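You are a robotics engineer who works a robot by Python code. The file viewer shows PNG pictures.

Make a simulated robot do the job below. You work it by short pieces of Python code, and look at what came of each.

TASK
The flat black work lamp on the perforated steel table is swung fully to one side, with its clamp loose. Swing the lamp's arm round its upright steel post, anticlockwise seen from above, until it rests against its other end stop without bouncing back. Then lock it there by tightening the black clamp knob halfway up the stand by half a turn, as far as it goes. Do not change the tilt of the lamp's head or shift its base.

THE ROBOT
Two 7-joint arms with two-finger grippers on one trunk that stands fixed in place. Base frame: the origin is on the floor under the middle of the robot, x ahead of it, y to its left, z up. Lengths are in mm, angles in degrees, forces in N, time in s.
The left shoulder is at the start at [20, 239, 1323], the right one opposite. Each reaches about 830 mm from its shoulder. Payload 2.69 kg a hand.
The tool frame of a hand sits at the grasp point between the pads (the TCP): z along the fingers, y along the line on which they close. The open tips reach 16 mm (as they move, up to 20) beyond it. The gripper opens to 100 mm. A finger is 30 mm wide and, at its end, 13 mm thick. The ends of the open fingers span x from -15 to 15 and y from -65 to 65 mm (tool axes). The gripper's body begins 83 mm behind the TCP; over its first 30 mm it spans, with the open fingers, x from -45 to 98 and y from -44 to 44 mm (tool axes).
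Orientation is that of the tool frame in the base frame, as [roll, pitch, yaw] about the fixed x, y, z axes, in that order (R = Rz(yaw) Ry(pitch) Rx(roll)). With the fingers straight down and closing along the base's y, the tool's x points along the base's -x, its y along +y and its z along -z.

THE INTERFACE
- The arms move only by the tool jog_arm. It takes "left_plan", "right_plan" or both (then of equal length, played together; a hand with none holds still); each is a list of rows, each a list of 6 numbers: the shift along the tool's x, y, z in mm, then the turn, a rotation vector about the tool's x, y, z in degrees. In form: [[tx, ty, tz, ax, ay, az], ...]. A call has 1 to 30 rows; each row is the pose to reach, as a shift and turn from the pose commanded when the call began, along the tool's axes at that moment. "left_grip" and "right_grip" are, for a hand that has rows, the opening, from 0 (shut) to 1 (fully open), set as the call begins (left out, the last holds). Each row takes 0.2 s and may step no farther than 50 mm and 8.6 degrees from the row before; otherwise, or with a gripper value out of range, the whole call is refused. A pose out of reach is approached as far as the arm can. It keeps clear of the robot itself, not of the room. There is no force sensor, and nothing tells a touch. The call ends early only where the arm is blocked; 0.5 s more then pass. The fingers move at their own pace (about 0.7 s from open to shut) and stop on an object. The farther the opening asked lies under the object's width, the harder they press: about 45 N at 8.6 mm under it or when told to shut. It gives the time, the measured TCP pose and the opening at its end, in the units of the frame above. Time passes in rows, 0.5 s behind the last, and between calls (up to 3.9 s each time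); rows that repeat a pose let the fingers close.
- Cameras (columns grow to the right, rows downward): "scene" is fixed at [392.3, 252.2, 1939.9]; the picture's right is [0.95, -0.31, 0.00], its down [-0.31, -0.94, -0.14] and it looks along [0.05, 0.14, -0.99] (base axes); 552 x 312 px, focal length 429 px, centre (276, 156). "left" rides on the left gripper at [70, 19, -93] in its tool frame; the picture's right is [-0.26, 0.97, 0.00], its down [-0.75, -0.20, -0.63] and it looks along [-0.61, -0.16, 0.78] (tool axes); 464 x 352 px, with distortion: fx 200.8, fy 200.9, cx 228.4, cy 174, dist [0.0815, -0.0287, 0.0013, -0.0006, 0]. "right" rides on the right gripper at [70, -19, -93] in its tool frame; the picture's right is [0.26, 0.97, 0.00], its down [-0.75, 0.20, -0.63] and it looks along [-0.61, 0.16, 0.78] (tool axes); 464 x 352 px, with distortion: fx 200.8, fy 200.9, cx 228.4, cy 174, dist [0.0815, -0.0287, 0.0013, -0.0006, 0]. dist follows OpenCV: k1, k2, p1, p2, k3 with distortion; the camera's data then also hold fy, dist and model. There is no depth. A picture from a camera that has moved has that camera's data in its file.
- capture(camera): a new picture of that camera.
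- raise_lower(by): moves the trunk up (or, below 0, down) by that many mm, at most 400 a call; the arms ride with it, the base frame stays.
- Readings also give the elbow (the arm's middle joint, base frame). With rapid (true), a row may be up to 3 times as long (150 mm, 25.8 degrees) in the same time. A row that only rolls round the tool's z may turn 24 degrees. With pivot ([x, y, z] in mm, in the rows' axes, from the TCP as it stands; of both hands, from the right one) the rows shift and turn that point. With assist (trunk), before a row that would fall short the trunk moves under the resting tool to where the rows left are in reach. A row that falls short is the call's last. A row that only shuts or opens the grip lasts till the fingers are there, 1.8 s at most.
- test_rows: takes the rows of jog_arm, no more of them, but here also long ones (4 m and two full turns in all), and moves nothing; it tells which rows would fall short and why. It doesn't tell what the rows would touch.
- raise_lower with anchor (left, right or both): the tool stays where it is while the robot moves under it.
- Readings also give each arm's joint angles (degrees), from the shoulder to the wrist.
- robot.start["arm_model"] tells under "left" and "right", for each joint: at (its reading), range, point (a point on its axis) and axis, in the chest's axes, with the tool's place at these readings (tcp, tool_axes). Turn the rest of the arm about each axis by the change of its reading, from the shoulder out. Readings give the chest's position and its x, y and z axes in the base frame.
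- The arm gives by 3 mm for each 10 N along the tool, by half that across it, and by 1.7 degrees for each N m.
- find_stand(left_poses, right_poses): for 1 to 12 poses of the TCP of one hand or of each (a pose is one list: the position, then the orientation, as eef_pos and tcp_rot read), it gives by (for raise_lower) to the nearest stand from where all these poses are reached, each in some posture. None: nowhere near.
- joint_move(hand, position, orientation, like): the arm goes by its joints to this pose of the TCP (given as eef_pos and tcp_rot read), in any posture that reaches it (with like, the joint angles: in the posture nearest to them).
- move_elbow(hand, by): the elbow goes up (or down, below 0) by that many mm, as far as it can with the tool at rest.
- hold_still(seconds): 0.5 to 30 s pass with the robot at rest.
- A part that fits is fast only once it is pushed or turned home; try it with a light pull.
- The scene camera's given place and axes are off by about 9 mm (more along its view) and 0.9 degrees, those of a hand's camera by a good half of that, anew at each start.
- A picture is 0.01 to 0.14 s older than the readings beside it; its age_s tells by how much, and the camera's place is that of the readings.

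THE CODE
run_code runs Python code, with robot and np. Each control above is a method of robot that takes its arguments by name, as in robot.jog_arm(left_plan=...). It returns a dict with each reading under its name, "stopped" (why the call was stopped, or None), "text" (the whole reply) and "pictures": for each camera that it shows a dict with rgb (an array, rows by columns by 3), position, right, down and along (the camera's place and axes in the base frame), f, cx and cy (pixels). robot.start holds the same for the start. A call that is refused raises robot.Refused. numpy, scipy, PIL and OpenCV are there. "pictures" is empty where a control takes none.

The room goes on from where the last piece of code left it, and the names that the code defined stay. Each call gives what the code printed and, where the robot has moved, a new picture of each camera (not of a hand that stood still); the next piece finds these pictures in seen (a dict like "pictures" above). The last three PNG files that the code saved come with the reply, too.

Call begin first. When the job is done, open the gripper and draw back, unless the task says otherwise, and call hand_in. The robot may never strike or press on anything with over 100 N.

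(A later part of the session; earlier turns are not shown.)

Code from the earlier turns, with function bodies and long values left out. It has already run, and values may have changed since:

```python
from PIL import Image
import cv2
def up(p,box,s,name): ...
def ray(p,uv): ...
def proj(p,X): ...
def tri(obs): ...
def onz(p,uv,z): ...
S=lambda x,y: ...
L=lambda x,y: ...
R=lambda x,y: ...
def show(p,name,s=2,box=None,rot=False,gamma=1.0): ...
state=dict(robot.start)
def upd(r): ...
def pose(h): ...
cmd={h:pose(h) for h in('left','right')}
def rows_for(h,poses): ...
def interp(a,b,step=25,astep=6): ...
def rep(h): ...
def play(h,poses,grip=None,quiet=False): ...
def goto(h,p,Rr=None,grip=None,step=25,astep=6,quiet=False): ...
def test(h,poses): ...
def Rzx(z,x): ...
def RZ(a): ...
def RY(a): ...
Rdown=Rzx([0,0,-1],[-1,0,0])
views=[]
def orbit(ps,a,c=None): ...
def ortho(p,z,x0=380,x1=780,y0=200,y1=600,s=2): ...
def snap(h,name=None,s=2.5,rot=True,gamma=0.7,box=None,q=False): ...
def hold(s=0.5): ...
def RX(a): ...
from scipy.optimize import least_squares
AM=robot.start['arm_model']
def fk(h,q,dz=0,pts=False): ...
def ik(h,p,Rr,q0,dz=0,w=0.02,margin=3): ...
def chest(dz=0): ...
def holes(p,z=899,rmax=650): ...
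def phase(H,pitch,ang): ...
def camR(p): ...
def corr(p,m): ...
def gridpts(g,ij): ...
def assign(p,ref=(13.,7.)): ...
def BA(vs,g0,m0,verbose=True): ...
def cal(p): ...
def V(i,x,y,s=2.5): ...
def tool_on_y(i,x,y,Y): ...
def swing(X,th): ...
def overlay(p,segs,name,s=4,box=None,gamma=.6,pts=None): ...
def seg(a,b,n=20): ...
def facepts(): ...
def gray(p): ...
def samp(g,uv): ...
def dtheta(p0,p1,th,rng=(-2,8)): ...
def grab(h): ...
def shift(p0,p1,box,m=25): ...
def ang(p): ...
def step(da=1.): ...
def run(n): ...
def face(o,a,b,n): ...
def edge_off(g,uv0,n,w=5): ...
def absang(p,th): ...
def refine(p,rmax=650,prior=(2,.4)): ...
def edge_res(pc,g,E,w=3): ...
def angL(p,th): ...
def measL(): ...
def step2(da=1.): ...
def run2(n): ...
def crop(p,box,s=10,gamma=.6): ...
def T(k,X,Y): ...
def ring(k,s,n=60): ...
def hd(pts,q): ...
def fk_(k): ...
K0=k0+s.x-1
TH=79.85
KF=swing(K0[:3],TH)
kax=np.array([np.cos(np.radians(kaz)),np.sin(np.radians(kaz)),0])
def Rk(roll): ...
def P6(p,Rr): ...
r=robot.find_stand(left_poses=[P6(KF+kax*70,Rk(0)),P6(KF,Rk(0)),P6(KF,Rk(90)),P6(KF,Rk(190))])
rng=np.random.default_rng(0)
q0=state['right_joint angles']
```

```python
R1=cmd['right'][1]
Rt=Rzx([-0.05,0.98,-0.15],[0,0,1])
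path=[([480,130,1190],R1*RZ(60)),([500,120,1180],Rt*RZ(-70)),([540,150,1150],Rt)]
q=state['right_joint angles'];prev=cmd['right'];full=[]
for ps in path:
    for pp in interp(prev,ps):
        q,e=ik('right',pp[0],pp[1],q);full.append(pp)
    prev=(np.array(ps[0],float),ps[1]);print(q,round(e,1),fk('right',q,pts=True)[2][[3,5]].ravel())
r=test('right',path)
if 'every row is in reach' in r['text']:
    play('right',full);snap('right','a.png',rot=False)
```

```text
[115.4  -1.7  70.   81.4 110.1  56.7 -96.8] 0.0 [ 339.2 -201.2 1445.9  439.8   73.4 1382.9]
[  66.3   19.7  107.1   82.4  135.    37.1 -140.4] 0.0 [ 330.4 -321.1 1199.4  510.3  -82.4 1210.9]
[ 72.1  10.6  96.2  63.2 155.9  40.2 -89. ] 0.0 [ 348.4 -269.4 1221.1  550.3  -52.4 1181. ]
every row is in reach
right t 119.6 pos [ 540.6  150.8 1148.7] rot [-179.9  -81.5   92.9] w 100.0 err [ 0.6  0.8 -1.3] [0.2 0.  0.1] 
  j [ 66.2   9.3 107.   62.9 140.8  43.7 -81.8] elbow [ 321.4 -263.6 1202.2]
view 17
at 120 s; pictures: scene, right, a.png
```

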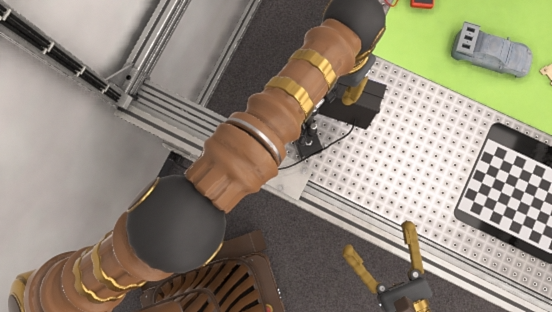

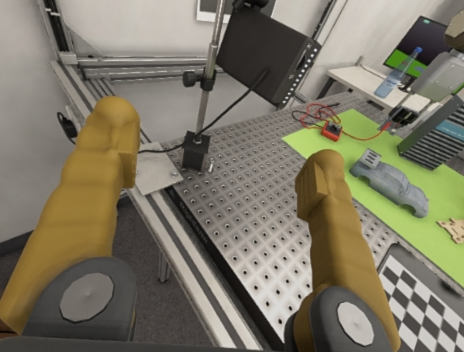

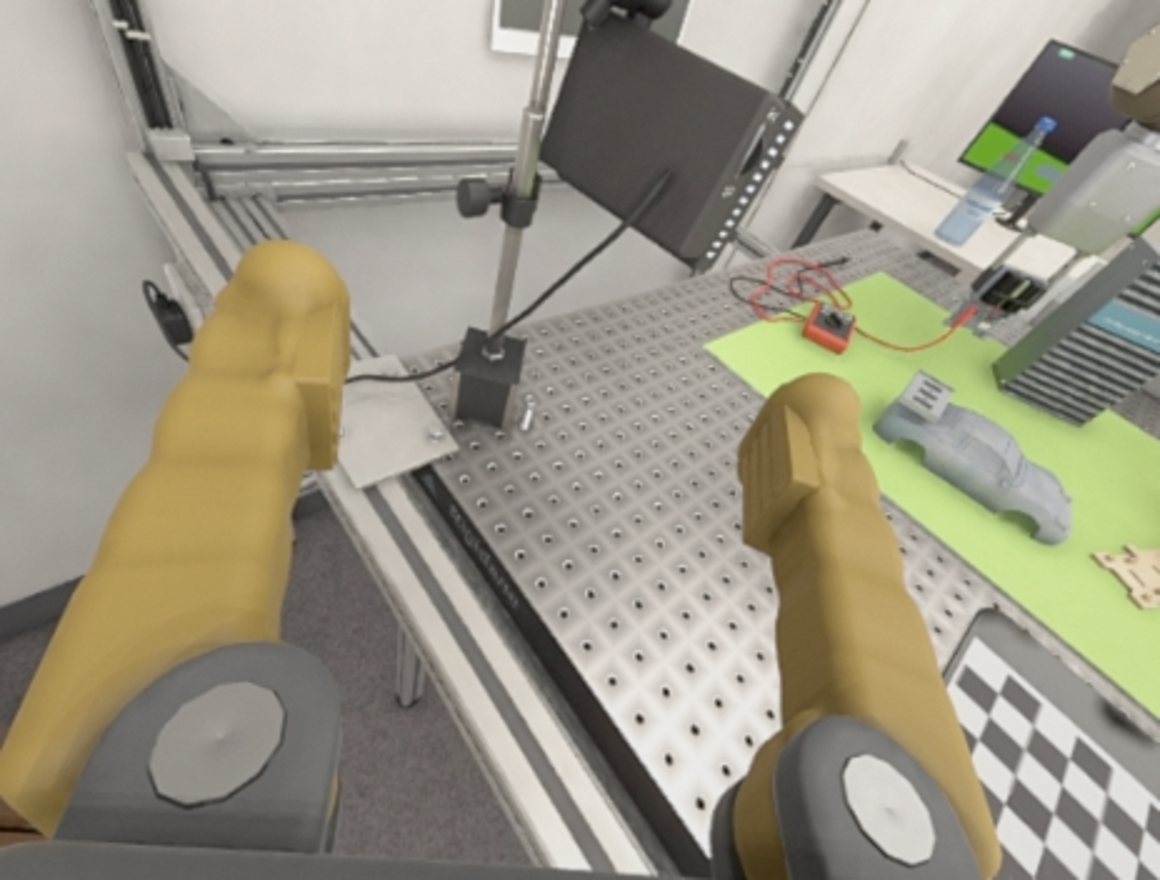

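```python
goto('right',[545,185,1150],Rzx([-0.1,0.98,0.08],[0,0,1]))
def ik_fix(h,p,Rr,q0,j,val,dz=0):
    def f(q):
        pp,RR=fk(h,q,dz);return np.r_[pp-p,3*(RR*Rr.inv()).as_rotvec(degrees=True),q[j]-val]
    s=least_squares(f,q0,max_nfev=60);return s.x,np.linalg.norm(s.fun)
for dz in (0,-100,80):
  for d in (0,60):
    print('dz',dz,'d',d)
    for v in (-20,-10,0,10,20,30):
        q,e=ik_fix('left',KF+kax*d,Rk(0),[106.2,-4,-1.3,117.5,50.6,96.2,11],1,v,dz);print('  ',q,round(e,1),fk('left',q,dz,pts=True)[2][3])
```

```text
right t 120.8 pos [ 545.3  187.2 1149.9] rot [  2.4 -84.9 -86.1] w 100.0 err [ 0.3  2.2 -0.1] [ 0.5 -0.2  0.5] 
  j [ 60.   -5.  121.   41.3 144.1  57.9 -98.1] elbow [ 305.6 -186.2 1180.3]
dz 0 d 0
   [104.1 -20.  -12.7 117.1  59.9  81.9  20.4] 0.0 [ 346.3  135.3 1364.9]
   [105.7 -10.   -5.2 117.1  54.4  91.   14.6] 0.0 [ 357.5  186.2 1376.2]
   [106.   -0.    1.8 117.1  48.1  99.4   7.8] 0.0 [ 361.5  238.6 1378.9]
   [105.   10.    8.8 117.1  40.4 106.9  -0.1] 0.0 [ 358.3  291.  1373. ]
   [102.7  20.   16.5 117.1  31.3 113.4  -9.6] 0.0 [ 347.7  341.8 1358.5]
   [ 98.4  30.   25.8 117.1  20.  118.4 -21.1] 0.0 [ 329.1  389.5 1334.8]
dz 0 d 60
   [105.2 -20.   -2.1 123.1  64.9  92.   20.6] 0.0 [ 343.7  130.2 1370.1]
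   [105.  -10.    4.2 123.1  59.3 101.5  15.6] 0.0 [ 357.3  181.4 1372.5]
   [103.8   0.   10.4 123.1  52.6 110.5   9.3] 0.0 [ 363.3  234.2 1367. ]
   [101.3  10.   17.1 123.1  44.1 118.7   1.3] 0.0 [ 361.4  286.9 1353.4]
   [ 97.4  20.   24.8 123.1  33.1 125.9  -9.3] 0.0 [ 350.7  338.1 1331.5]
   [ 91.   30.   34.7 123.1  18.4 131.3 -23.6] 0.0 [ 330.1  386.1 1300.1]
dz -100 d 0
   [123.8 -20.   -9.8 129.1  55.6  77.5  15.8] 0.0 [ 312.6  133.9 1364.6]
   [125.  -10.   -3.7 129.1  52.3  86.2   9.4] 0.0 [ 320.7  185.4 1377.5]
   [125.2  -0.    1.9 129.1  48.   94.5   2.6] 0.0 [ 324.1  238.5 1380.8]
   [124.3  10.    7.7 129.1  42.7 102.1  -5. ] 0.0 [ 322.7  291.6 1374.4]
   [122.3  20.   14.  129.1  36.1 109.  -13.8] 0.0 [ 316.5  343.  1358.5]
   [118.8  30.   21.4 129.1  27.8 115.  -24. ] 0.0 [ 305.3  391.3 1332.6]
dz -100 d 60
   [126.3 -20.    2.1 135.7  63.   86.8  15.3] 0.0 [ 304.9  128.2 1374.7]
   [125.4 -10.    6.9 135.7  59.5  96.2  10.2] 0.0 [ 318.6  180.  1379.1]
   [123.8  -0.   11.9 135.7  54.9 105.3   4.2] 0.0 [ 327.4  233.4 1374.4]
   [121.2  10.   17.3 135.7  49.  114.   -3. ] 0.0 [ 330.7  286.8 1360.1]
   [117.3  20.   23.7 135.7  41.1 122.1 -12.1] 0.0 [ 328.   338.6 1335.9]
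   [111.5  30.   31.9 135.7  30.2 129.1 -24.1] 0.0 [ 318.4  387.2 1301.1]
dz 80 d 0
   [ 89.1 -20.  -16.4 103.8  63.7  82.1  20.7] 0.0 [ 348.5  137.1 1365.4]
   [ 91.2 -10.   -7.  103.8  56.1  91.6  15.2] 0.0 [ 362.1  187.1 1375.8]
   [ 91.7  -0.    1.7 103.8  47.7 100.1   8.5] 0.0 [ 366.5  238.7 1378.3]
   [ 90.6  10.   10.4 103.7  38.  107.5   0.4] 0.0 [ 362.   290.2 1372.8]
   [ 87.8  20.   20.1 103.7  26.5 113.4  -9.7] 0.0 [ 348.2  340.2 1359.1]
   [ 82.4  30.   32.1 103.7  12.6 117.5 -22.2] 0.0 [ 323.9  387.1 1336.3]
dz 80 d 60
   [ 90.1 -20.   -6.3 109.4  66.3  92.7  20.9] 0.0 [ 347.4  132.3 1369.7]
   [ 90.5 -10.    1.7 109.4  58.8 102.2  15.9] 0.0 [ 360.9  182.7 1371.6]
   [ 89.5   0.    9.6 109.4  50.  111.    9.4] 0.0 [ 365.3  234.6 1366.4]
   [ 87.   10.   17.9 109.4  39.3 118.8   0.7] 0.0 [ 360.2  286.5 1353.9]
   [ 82.7  20.   27.6 109.4  25.8 125.1 -10.8] 0.0 [ 344.5  336.9 1333.7]
   [ 75.3  30.   40.2 109.4   8.2 128.9 -26.3] 0.0 [ 315.7  384.2 1304.2]
at 121 s; pictures: scene, right
```

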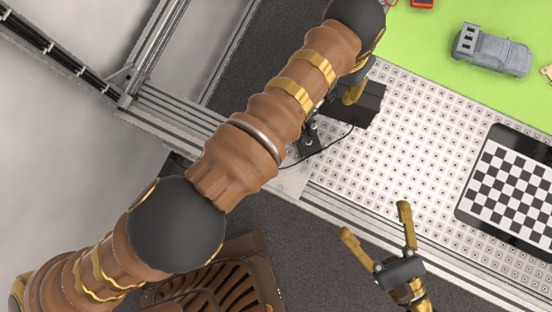

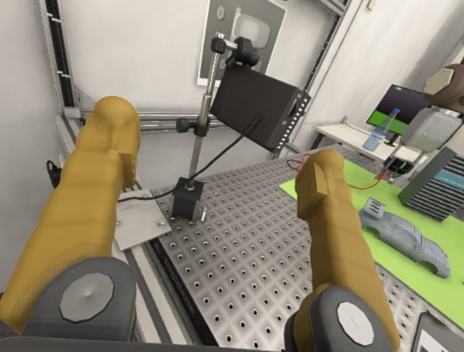

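```python
goto('left',[400,310,1280],RZ(35)*Rdown,grip=0.5)
pL=snap('left','a.png');sceneRef=grab('scene');rightRef=snap('right')
goto('left',[350,270,1180],RZ(35)*Rdown)
qa=np.array(state['left_joint angles'])
qb,e=ik_fix('left',KF+kax*70,Rk(0),[106.2,-4,-1.3,117.5,50.6,96.2,11],1,-10);print(qb,e)
for t in np.linspace(0,1,9):
    p,Rr,pts=fk('left',qa+(qb-qa)*t,pts=True);print(p,Rr.apply([0,0,1])*10,pts[5])
```

```text
left t 123.9 pos [ 398.9  310.  1278.7] rot [-179.6    0.4 -145.2] w 49.9 err [-1.1  0.  -1.3] [-0.1 -0.6 -0.2] 
  j [162.1 -16.2 -26.8 112.   26.5 -59.8  -1.1] elbow [ 141.3  162.  1613.7]
view 18
view 19
left t 125.4 pos [ 348.4  270.8 1177.3] rot [-179.6    0.3 -145.2] w 49.9 err [-1.6  0.8 -2.7] [-0.2 -0.5 -0.2] 
  j [161.  -14.  -14.7 131.2  31.7 -36.   -1.2] elbow [ 149.   164.6 1611.4]
[105.1 -10.    5.8 124.1  60.3 103.2  15.8] 3.871658268911023e-12
[ 346.9  270.4 1178.3] [  0.1  -0.  -10. ] [ 345.4  270.6 1383.3]
[ 387.   286.3 1143.3] [ 1.5  1.3 -9.8] [ 355.7  260.1 1344.2]
[ 419.4  301.9 1114.6] [ 2.9  2.6 -9.2] [ 360.6  249.3 1303.9]
[ 442.8  316.5 1092.8] [ 4.   3.8 -8.3] [ 360.   238.2 1263.3]
[ 456.4  329.  1077.9] [ 5.   5.  -7.1] [ 353.9  226.8 1223.1]
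[ 460.2  338.1 1070. ] [ 5.7  6.  -5.6] [ 342.5  215.1 1184.2]
[ 454.6  342.2 1068.5] [ 6.3  6.8 -3.8] [ 326.1  203.3 1147.3]
[ 440.9  339.6 1072.9] [ 6.6  7.2 -2. ] [ 305.1  191.2 1113. ]
[ 420.5  328.4 1081.9] [ 6.8  7.3 -0. ] [ 280.   179.  1081.9]
at 125 s; pictures: scene, left, a.png
```

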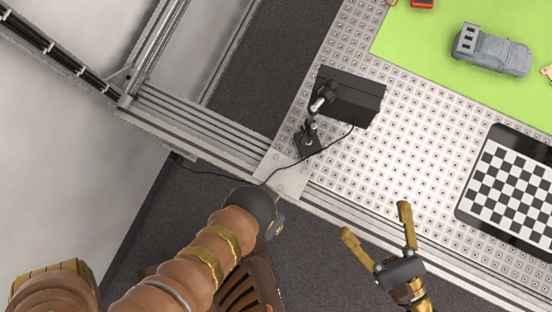

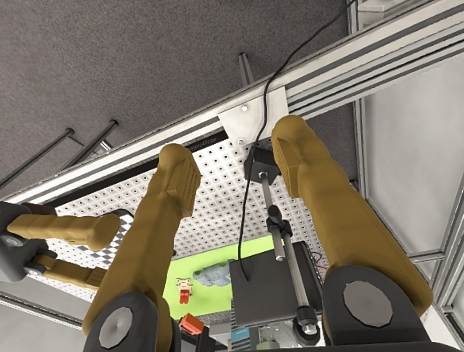

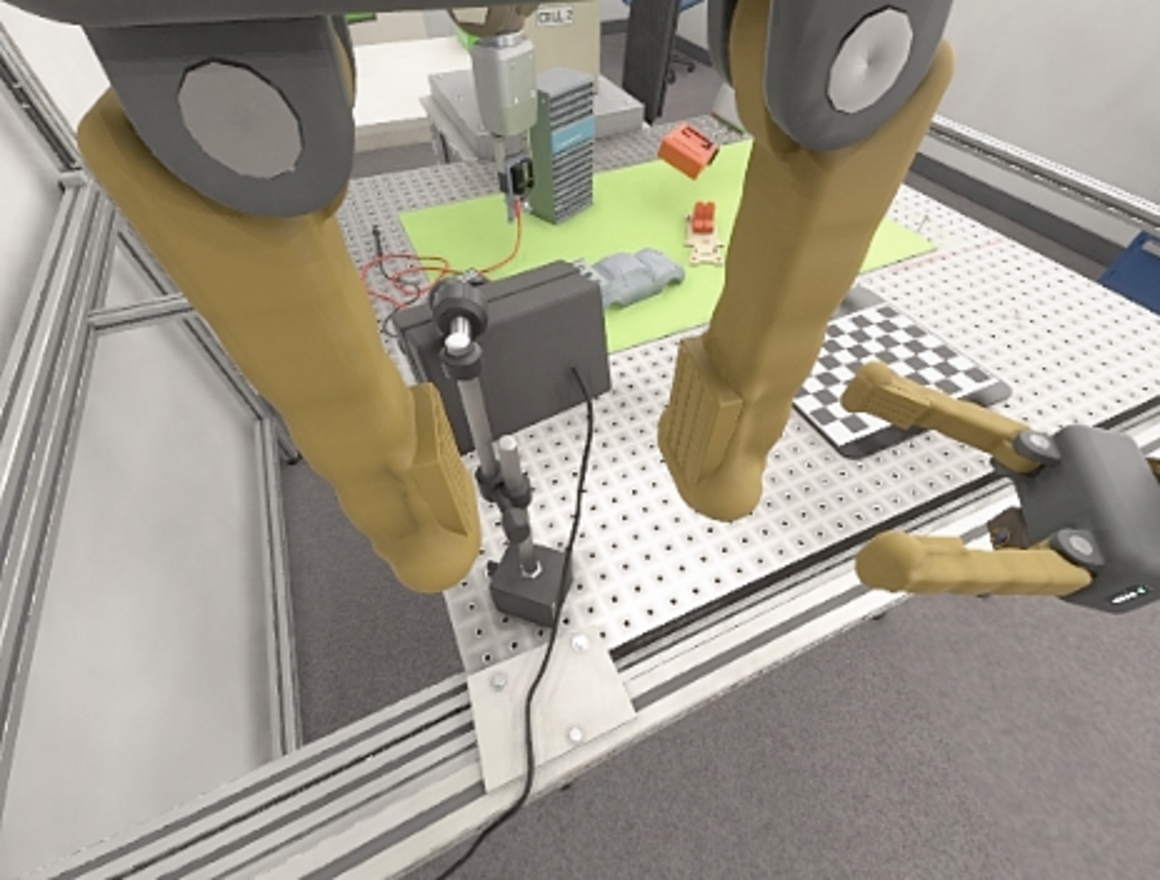

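```python
cmd['left']=pose('left')
qs=[];q=qa.copy();pth=[]
p_a=cmd['left'][0];p_b=KF+kax*70
for t in np.linspace(0,1,25)[1:]:
    ql=qa+(qb-qa)*t
    pt=p_a+(p_b-p_a)*np.array([t**.7,t**.7,t**.6])
    def f(x):
        qq=ql.copy();qq[[0,2,3]]=x
        return fk('left',qq)[0]-pt
    x=least_squares(f,ql[[0,2,3]]).x;ql[[0,2,3]]=x
    pth.append(fk('left',ql));qs.append(ql)
    if len(pth)%3==0: print(ql,pth[-1][0],pth[-1][1].apply([0,0,10]))
pth[-1]=(p_b,Rk(0))
print([round(float(np.degrees((a[1].inv()*b[1]).magnitude())),1) for a,b in zip([cmd['left']]+pth,pth)])
test('left',pth)
show(grab('right'),'a.png',2.5,gamma=.7)
```

```text
[157.4 -13.5 -11.7 134.3  35.3 -18.6   0.9] [ 365.2  284.2 1149.9] [ 1.4  1.2 -9.8]
[155.3 -13.   -7.4 138.2  38.8  -1.2   3. ] [ 375.7  292.6 1135.8] [ 2.7  2.4 -9.3]
[151.3 -12.5  -2.9 140.8  42.4  16.2   5.2] [ 384.7  299.8 1124.4] [ 3.8  3.5 -8.5]
[145.3 -12.    1.2 141.8  46.   33.6   7.3] [ 392.8  306.3 1114.4] [ 4.8  4.6 -7.5]
[137.4 -11.5   4.5 141.2  49.6  51.    9.4] [ 400.3  312.3 1105.4] [ 5.6  5.5 -6.2]
[128.  -11.    6.7 138.5  53.1  68.4  11.5] [ 407.3  317.9 1097. ] [ 6.2  6.3 -4.6]
[117.2 -10.5   7.3 133.3  56.7  85.8  13.7] [ 414.   323.3 1089.3] [ 6.7  7.  -2.6]
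[105.1 -10.    5.8 124.1  60.3 103.2  15.8] [ 420.5  328.4 1081.9] [ 6.8  7.3 -0. ]
[3.5, 3.8, 3.8, 3.7, 3.6, 3.6, 3.5, 3.4, 3.4, 3.4, 3.3, 3.3, 3.4, 3.4, 3.4, 3.5, 3.6, 3.7, 3.9, 4.1, 4.4, 4.7, 5.1, 5.5]
every row is in reach
at 125 s; pictures: scene, a.png
```

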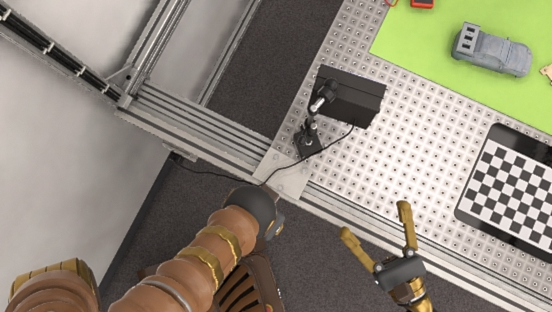

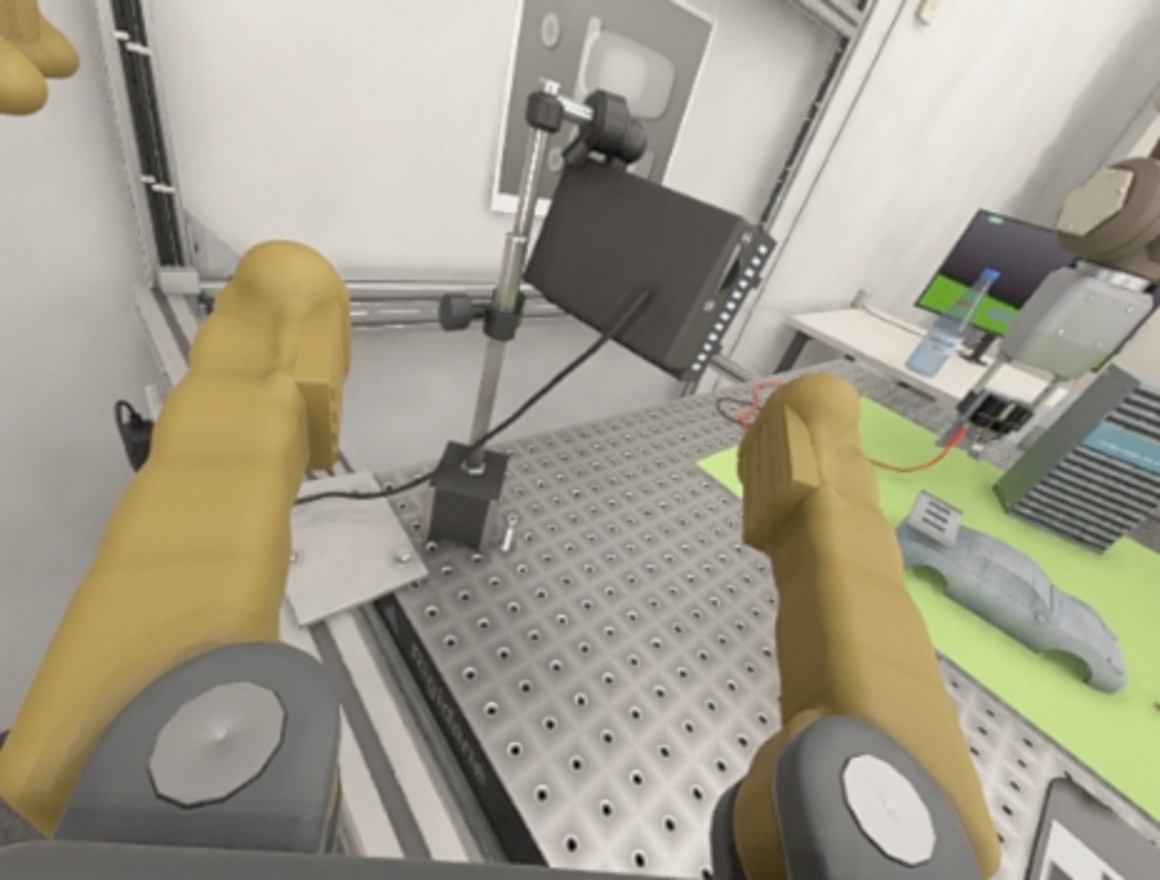

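```python
r=play('left',pth[:12])
snap('left')
if not r['stopped']:
    r=play('left',pth[12:])
snap('left','a.png');show(grab('right'),'b.png',2.5,gamma=.7)
```

```text
left t 129.2 pos [ 393.5  305.7 1115.8] rot [ 179.5   41.3 -136.9] w 49.9 err [ 0.7 -0.6  1.4] [-0.   0.3 -0.2] 
  j [145.4 -12.9   0.6 141.9  44.8  32.6   8.5] elbow [ 222.7  164.9 1566.7]
view 20
left t 132.1 pos [ 420.9  328.3 1082.7] rot [100.4  89.8 147.1] w 49.9 err [ 0.4 -0.1  0.8] [ 0.1  0.2 -0.1] 
  j [105.7 -13.2   4.  124.6  62.2 100.2  17.4] elbow [ 330.8  166.1 1378.9]
view 21
at 132 s; pictures: scene, left, a.png, b.png
```

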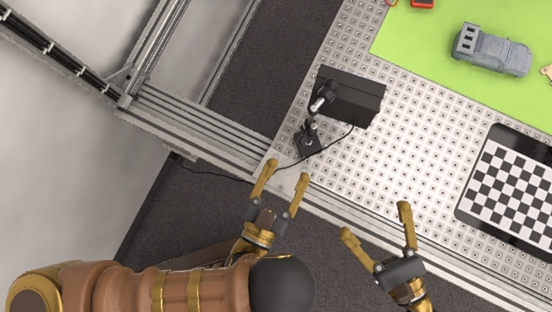

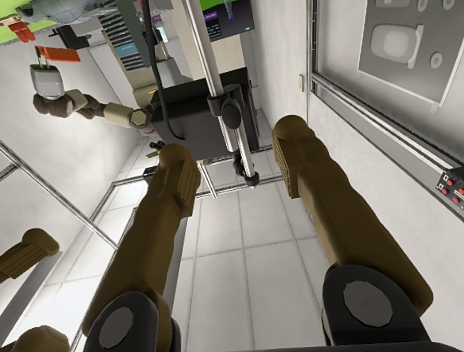

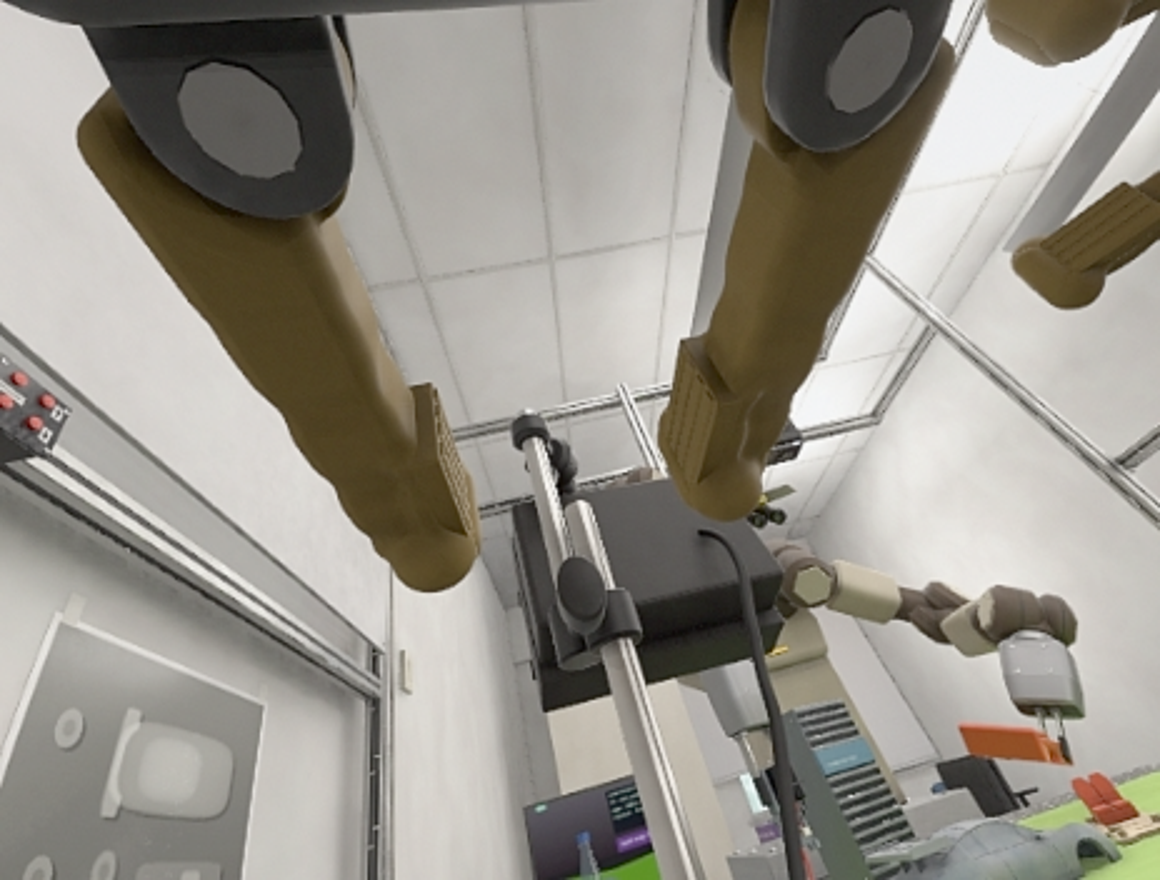

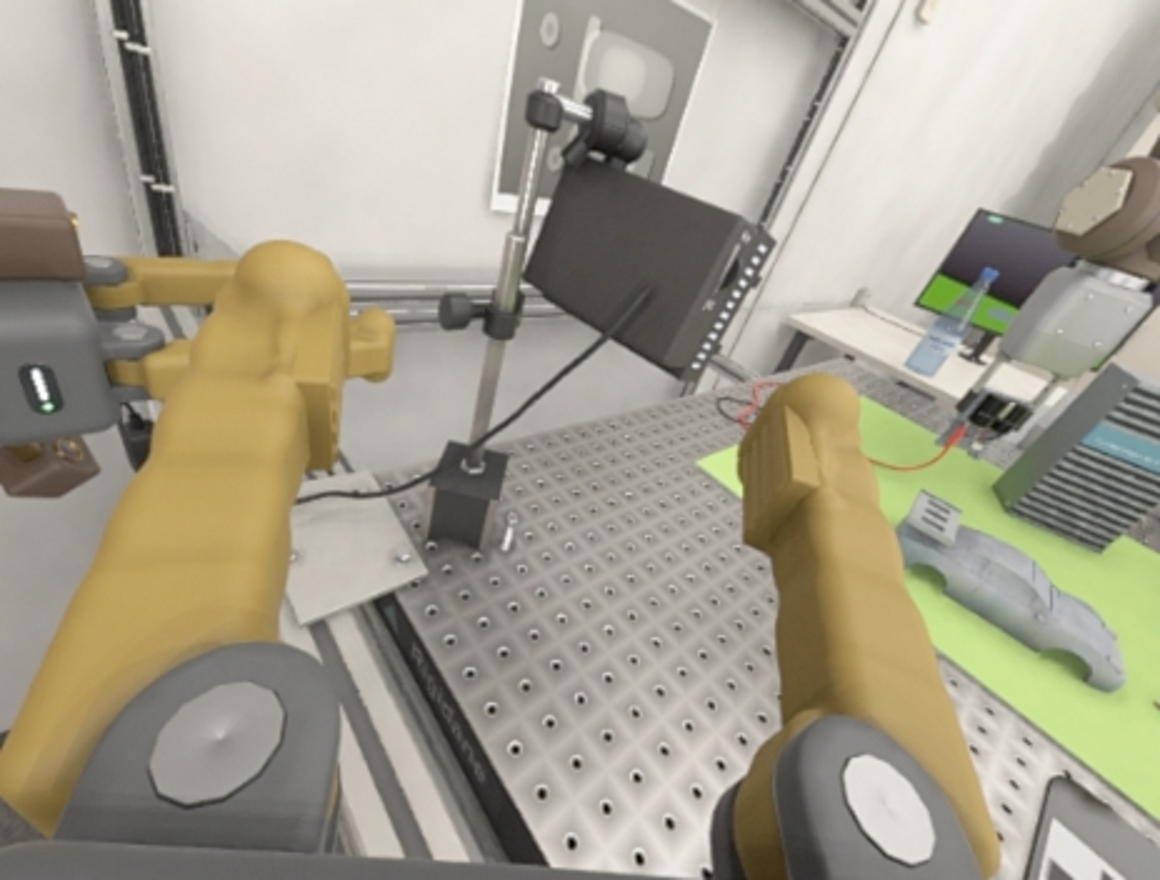

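```python
def Ksw(th=TH):
    k=K0.copy();k[:3]=swing(K0[:3],th);k[3]+=th;return k
def kcrop(p,k,half=28,s=7,draw=True,gamma=.5):
    pc=cal(p);u,v=proj(pc,k[:3])[0].astype(int)
    a=np.pad(np.asarray(p['rgb']),((60,60),(60,60),(0,0)))
    a=(255*(a/255.)**gamma).astype(np.uint8)[v+60-half:v+60+half,u+60-half:u+60+half]
    a=cv2.resize(a,None,fx=s,fy=s,interpolation=cv2.INTER_CUBIC)
    if draw:
      for d in (0,k[6]):
        uv=(proj(pc,ring(k,d,24))-[u-half,v-half]+.5)*s-.5
        for x,y in uv: cv2.circle(a,(int(round(x)),int(round(y))),1,(255,0,0) if d==0 else (0,0,255),-1)
    return a
goto('left',KF+kax*40,Rk(0),step=10)
dry=[snap('left',q=True)]
for a in (45,90,135,180):
    goto('left',KF+kax*40,Rk(a),astep=8);dry.append(snap('left',q=True))
for p in dry: print(refine(p),p['e'])
k=Ksw()
ims=[kcrop(p,k) for p in dry];ims.append(kcrop(views[20],k))
Image.fromarray(np.vstack([np.hstack(ims[:3]),np.hstack(ims[3:])])).save('a.png')
```

```text
left t 133.3 pos [ 441.6  349.9 1083.2] rot [110.2  89.8 156.9] w 49.9 err [ 0.6 -0.4  1.3] [ 0.1  0.2 -0.1] 
  j [106.4 -11.1   0.4 122.1  58.   96.9  15.5] elbow [ 329.3  177.2 1384. ]
left t 135.1 pos [ 441.9  350.2 1083.7] rot [ 89.9  44.8 136.7] w 49.9 err [ 0.9 -0.1  1.8] [ 0.2  0.1 -0. ] 
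  j [105.7 -11.8  -0.2 121.4  58.7  96.3 -29.1] elbow [ 333.1  171.3 1380.6]
left t 136.9 pos [ 441.9  350.2 1082.7] rot [ 90.   -0.2 136.7] w 49.9 err [ 0.9 -0.1  0.8] [ 0.1  0.1 -0.1] 
  j [106.1 -12.3  -0.6 121.9  58.5  95.8 -73.6] elbow [ 329.5  172.4 1380.4]
left t 138.6 pos [ 442.   351.1 1082.2] rot [ 90.3 -45.2 136.4] w 49.9 err [1.  0.8 0.3] [-0.   0.3 -0.2] 
  j [ 105.4  -11.     0.   121.3   57.7   96.7 -119.2] elbow [ 332.2  176.3 1379.5]
left t 140.3 pos [ 441.9  349.6 1083.1] rot [-92.3 -89.6 -41. ] w 49.9 err [ 0.9 -0.7  1.2] [ 0.3  0.3 -0.1] 
  j [ 106.1  -16.3   -3.   122.    61.    92.2 -161.8] elbow [ 326.4  152.3 1381. ]
0 [0. 0. 0. 0. 0. 0.]
0 [0. 0. 0. 0. 0. 0.]
41 [-1.7  1.1 -0.1 -0.1  0.3 -0.1]
123 [-1.2  0.6  0.5  0.1  0.4 -0.1]
108 [-0.3  1.5 -0.5  0.3  0.4 -0. ]
at 140 s; pictures: scene, left, a.png
```

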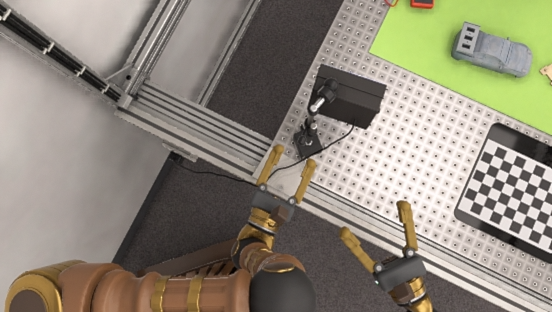

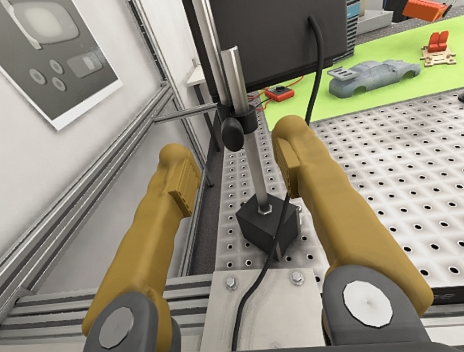

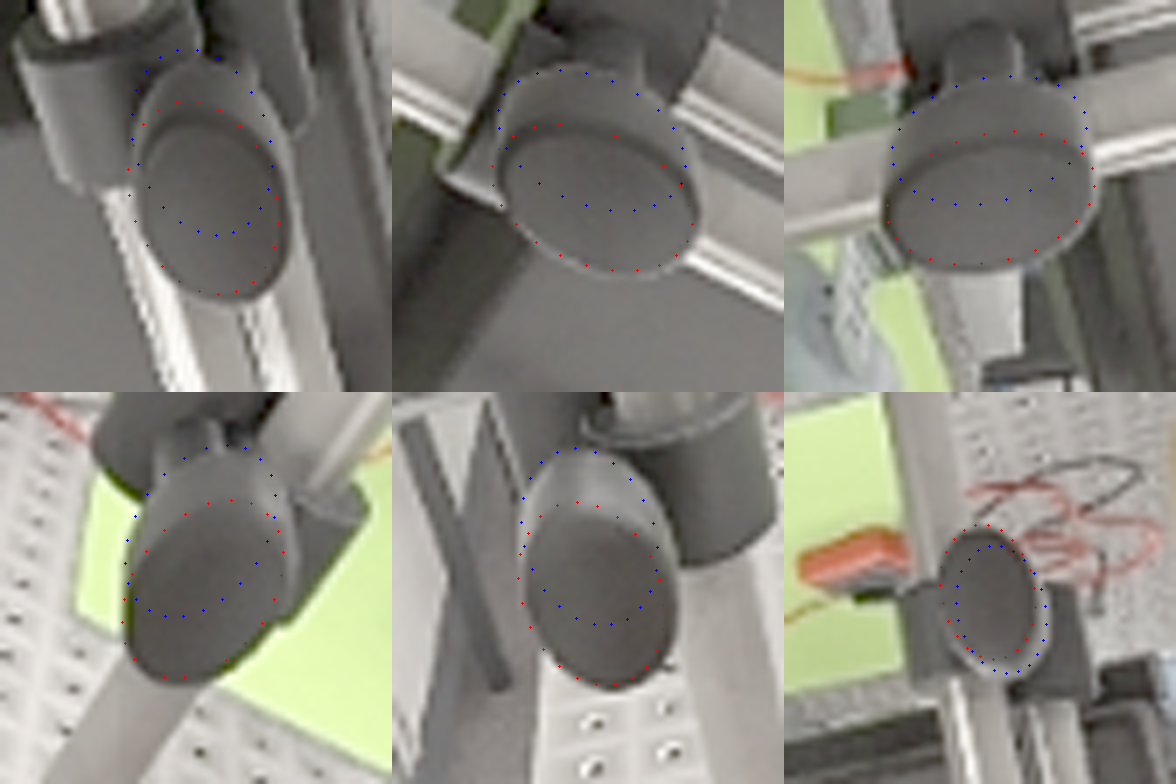

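```python
def edge2(p,a,b,w=3):
    g=gray(p);uv=np.linspace(a,b,30);t=(uv[-1]-uv[0]);t=t/np.linalg.norm(t);n=np.array([-t[1],t[0]])
    ts=np.arange(-w,w+.01,.1);prof=np.array([samp(g,uv+s*n).mean() for s in ts]);d=np.abs(np.gradient(prof))
    d=np.clip(d-0.5*d.max(),0,None);return (d*ts).sum()/d.sum()
SE=[((366,78.5),(384,84.5)),((354,123),(365,127))]
def sceneoff(p=None):
    p=p or grab('scene');return np.array([edge2(p,*e) for e in SE])
s0=sceneoff(sceneRef);print(s0,np.round(sceneoff()-s0,2).tolist())
a=cv2.resize(np.asarray(sceneRef['rgb']).astype(np.uint8),None,fx=8,fy=8,interpolation=cv2.INTER_CUBIC)
for e in SE: cv2.line(a,*[tuple(int((c+.5)*8) for c in q) for q in e],(255,0,0),1)
Image.fromarray(a[400:1400,2200:3300]).save('c.png')
play('left',[(KF+kax*40,Rk(a)) for a in np.arange(170,-1,-10)],grip=0.32)
lat=np.array([-kax[1],kax[0],0])
GP=KF+kax*2.0+lat*0.3+[0,0,-1.0]
goto('left',GP+kax*10,Rk(0),step=6)
p=snap('left');Image.fromarray(kcrop(p,Ksw(),60,7)).save('a.png')
show(grab('right'),'b.png',8,(140,80,240,170),gamma=.6)
```

```text
[-0.4  1.9] [-0.0, -0.0]
left t 144.5 pos [ 442.2  350.8 1083.8] rot [-173.3   89.7 -126.3] w 31.7 err [1.2 0.5 1.9] [-0.2  0.2  0.2] 
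  j [106.3  -4.9   4.3 122.   54.4 102.   11.8] elbow [ 334.8  206.4 1387.7]
left t 146.0 pos [ 461.8  371.8 1083.4] rot [ 158.9   89.8 -154.2] w 31.7 err [1.4 1.3 2.5] [-0.1  0.2  0.1] 
  j [106.8  -3.1   1.3 119.1  51.   98.5   9.9] elbow [ 336.3  220.3 1386.9]
view 27
at 146 s; pictures: scene, left, c.png, a.png, b.png
```

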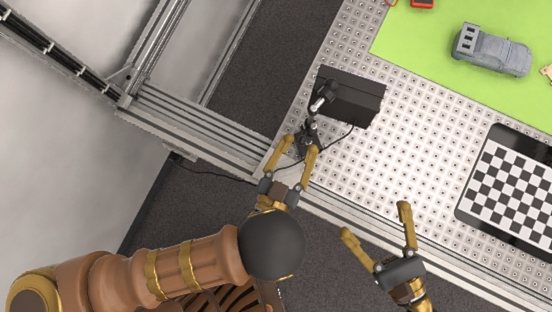

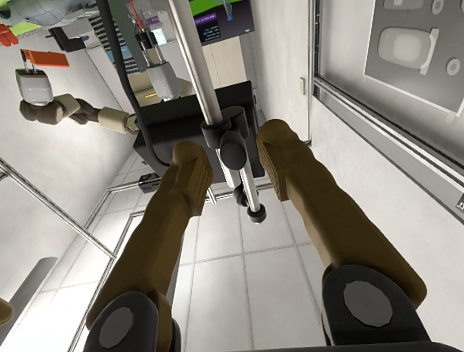

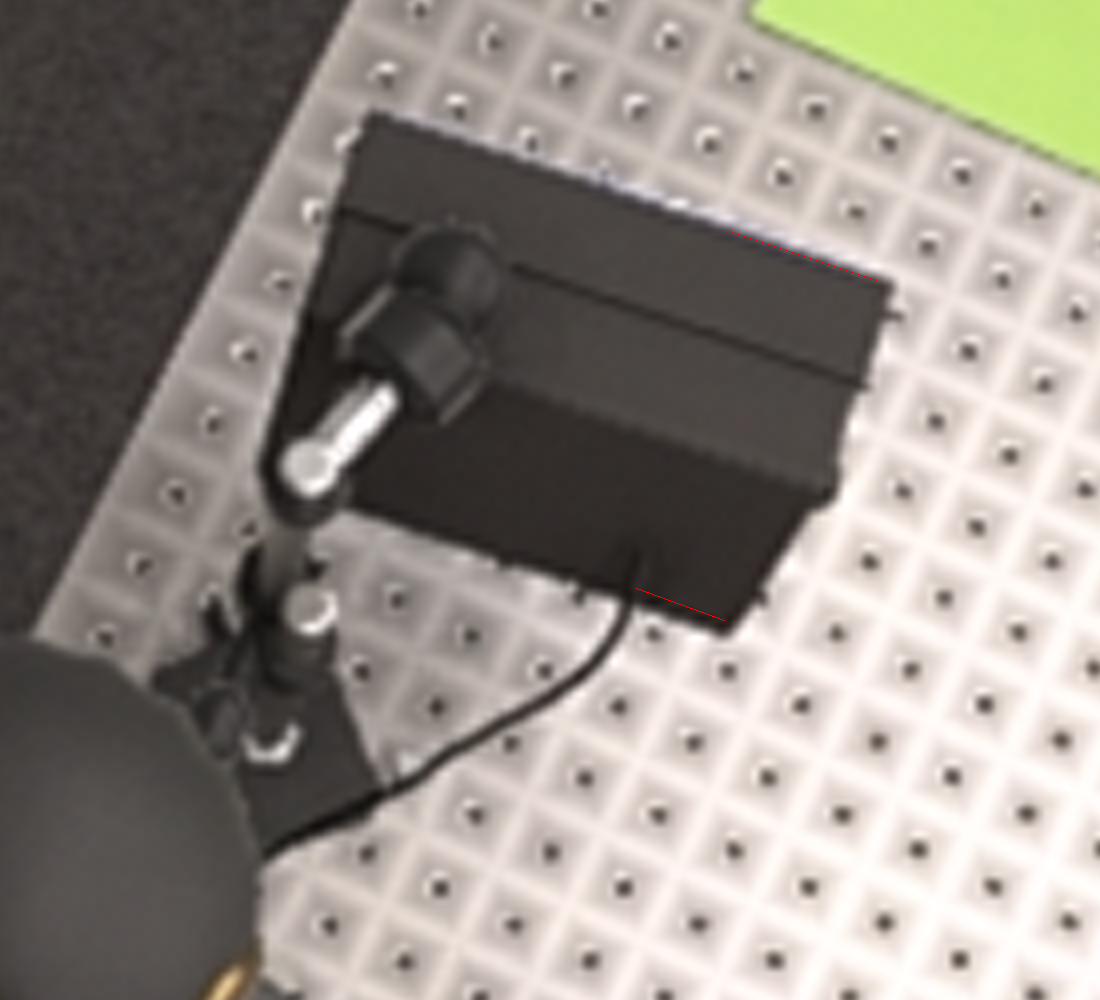

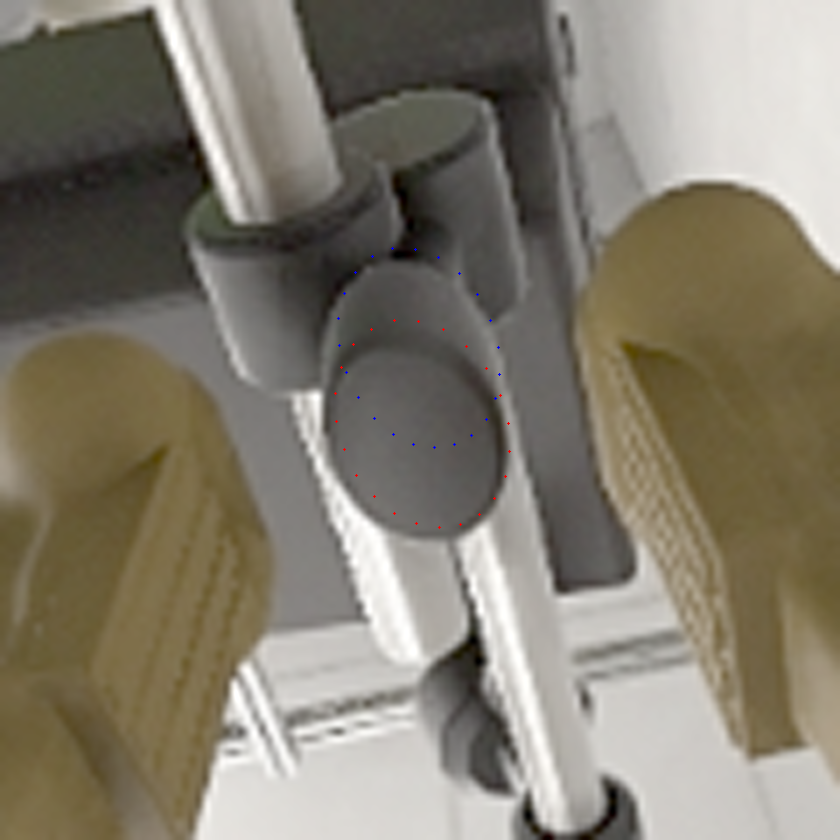

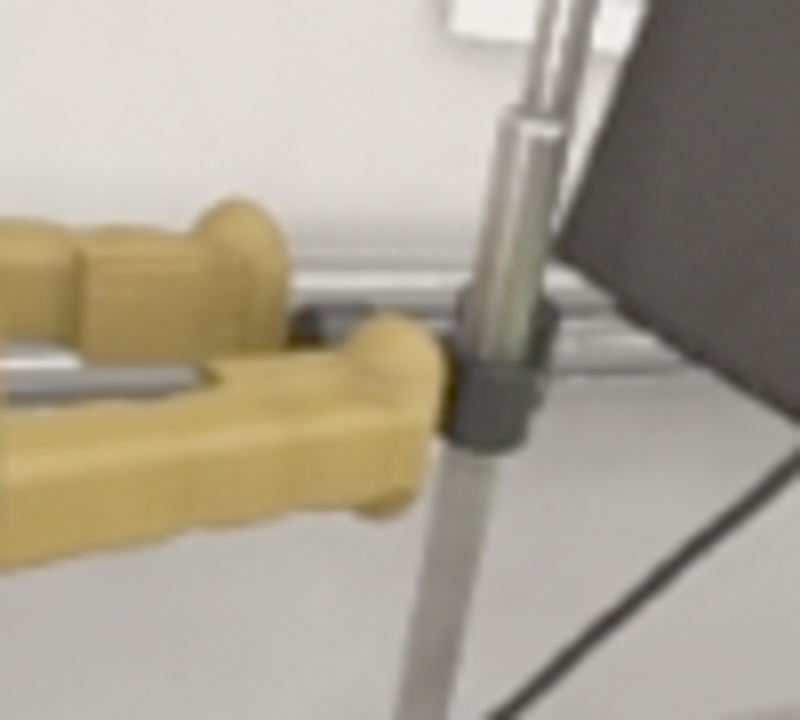

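```python
cmd['left']=(cmd['left'][0]+[1.2,0.7,1.8],cmd['left'][1])
GP=KF+kax*2.5+lat*1.0+[0,0,0.3]
def kst():
    p,Rr=pose('left');d=p-KF
    roll=(Rk(0).inv()*Rr).as_rotvec(degrees=True)
    print('  along %.1f lat %.1f z %.1f'%(d@kax,d@lat,d[2]),'roll',roll,'w',state['left_width'],'j7',state['left_joint angles'][6],'scene',np.round(sceneoff()-s0,2).tolist())
goto('left',GP,Rk(0),step=3);kst()
play('left',[cmd['left']]*3,grip=0.2);kst()
p=snap('left');Image.fromarray(kcrop(p,Ksw(),60,7)).save('a.png')
show(grab('right'),'b.png',8,(140,80,240,170),gamma=.6)
show(grab('scene'),'c.png',10,(270,100,350,190),gamma=.6)
```

```text
left t 146.9 pos [ 466.   377.2 1080.9] rot [ 159.7   89.6 -153.3] w 31.7 err [-1.4  0.3 -1.3] [-0.2  0.4  0.2] 
  j [106.8  -2.6   0.5 118.2  50.2  97.6   9.5] elbow [ 338.1  223.2 1385.7]
  along 3.3 lat -0.2 z -1.0 roll [-0.2  0.4  0.1] w 31.7 j7 9.5 scene [-0.0, 0.0]
left t 147.9 pos [ 466.3  377.1 1080.9] rot [ 153.1   89.8 -160. ] w 20.1 err [-1.1  0.2 -1.3] [-0.1  0.2  0.1] 
  j [106.8  -2.6   0.5 118.1  50.1  97.5   9.4] elbow [ 338.1  223.2 1385.7]
  along 3.1 lat 0.1 z -1.0 roll [-0.1  0.2  0.1] w 20.1 j7 9.4 scene [-0.01, 0.0]
view 28
at 148 s; pictures: scene, left, a.png, b.png, c.png
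```

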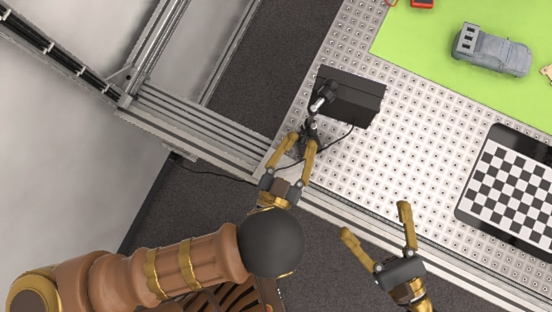

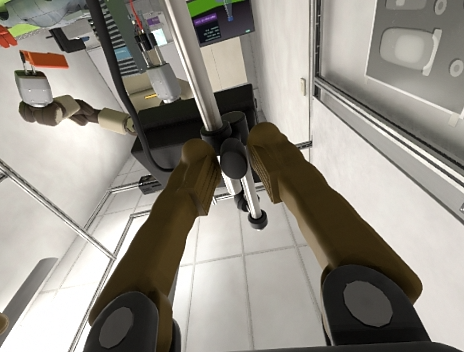

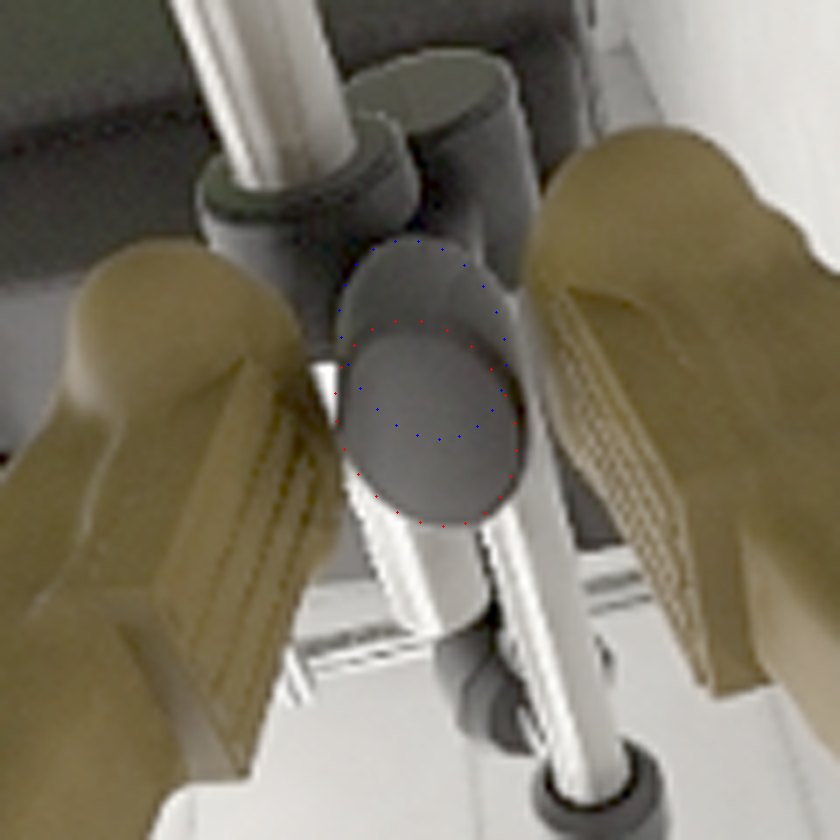

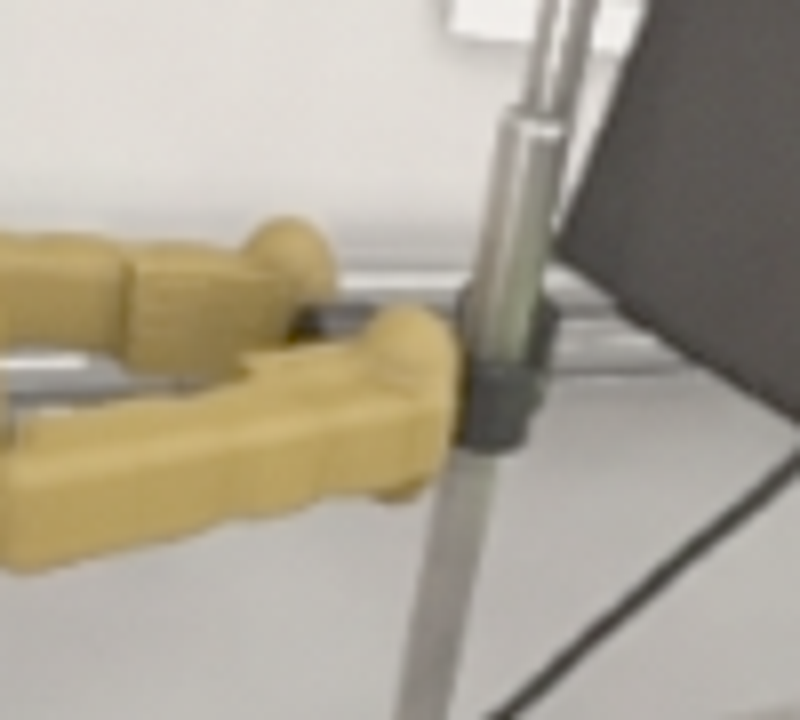

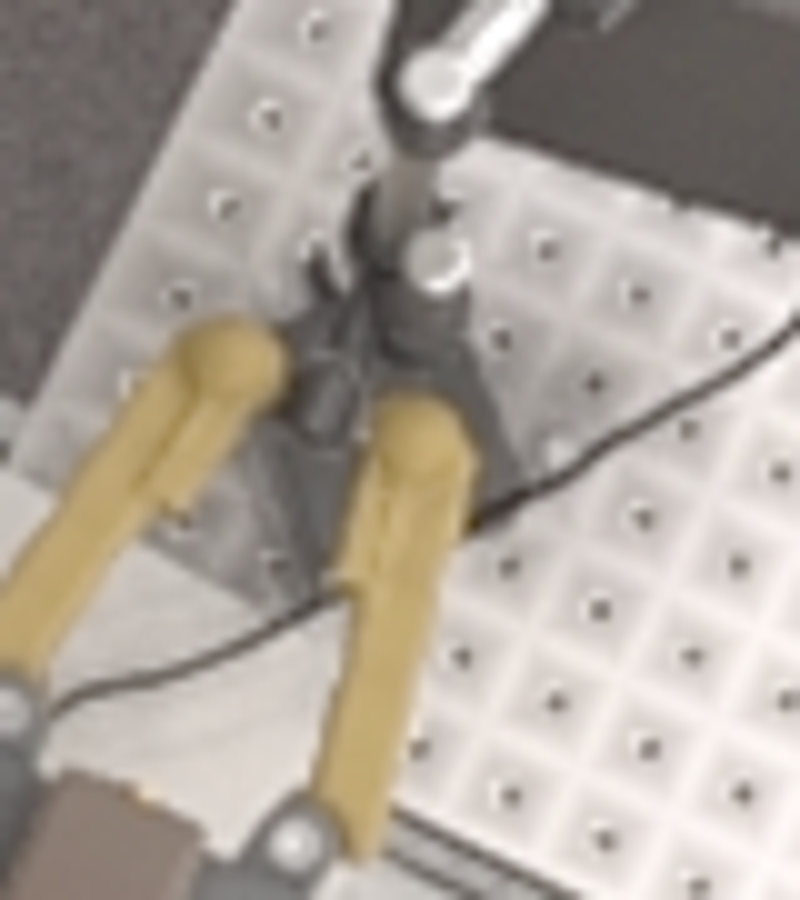

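```python
cmd['left']=(cmd['left'][0]+[-0.8,0.2,-0.8],cmd['left'][1])
play('left',[(GP,Rk(0))]*2,quiet=True);kst()
play('left',[(GP,Rk(0))]*3,grip=0.13,quiet=True);kst()
play('left',[(GP,Rk(0))]*3,grip=0.0,quiet=True);kst()
kref=snap('left');rref=grab('right')
roll=[0.];kf=[kref]
def turn(to,st=2.5):
    n=int(np.ceil(abs(to-roll[0])/st))
    r=play('left',[(GP,Rk(a)) for a in np.linspace(roll[0],to,n+1)[1:]],quiet=True);roll[0]=to
    print(to,end='');kst();p=grab('left');p['roll']=to;kf.append(p);return r
turn(7.5);turn(15)
def tile(p,s=5):
    a=(255*(np.asarray(p['rgb'])/255.)**.5).astype(np.uint8)[115:205,190:280]
    return cv2.resize(a,None,fx=s,fy=s,interpolation=cv2.INTER_CUBIC)
Image.fromarray(np.hstack([tile(p) for p in kf[-3:]])).save('a.png')
```

```text
along 2.6 lat 1.2 z -0.0 roll [-0.2  0.4  0.2] w 20.1 j7 9.2 scene [-0.0, -0.0]
  along 2.3 lat -0.5 z 0.6 roll [-0.2  0.4  0.3] w 16.5 j7 9.2 scene [-0.0, 0.0]
  along 2.2 lat -0.6 z 0.6 roll [-0.2  0.2  0.3] w 16.5 j7 9.3 scene [-0.01, -0.0]
view 29
7.5  along 2.2 lat -0.4 z 0.6 roll [-0.2  0.3  7.7] w 16.5 j7 2.9 scene [-0.0, -0.0]
15  along 2.2 lat -0.3 z 0.5 roll [-0.2 -0.  14.9] w 16.5 j7 -3.2 scene [0.01, -0.0]
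at 153 s; pictures: scene, left, a.png
```

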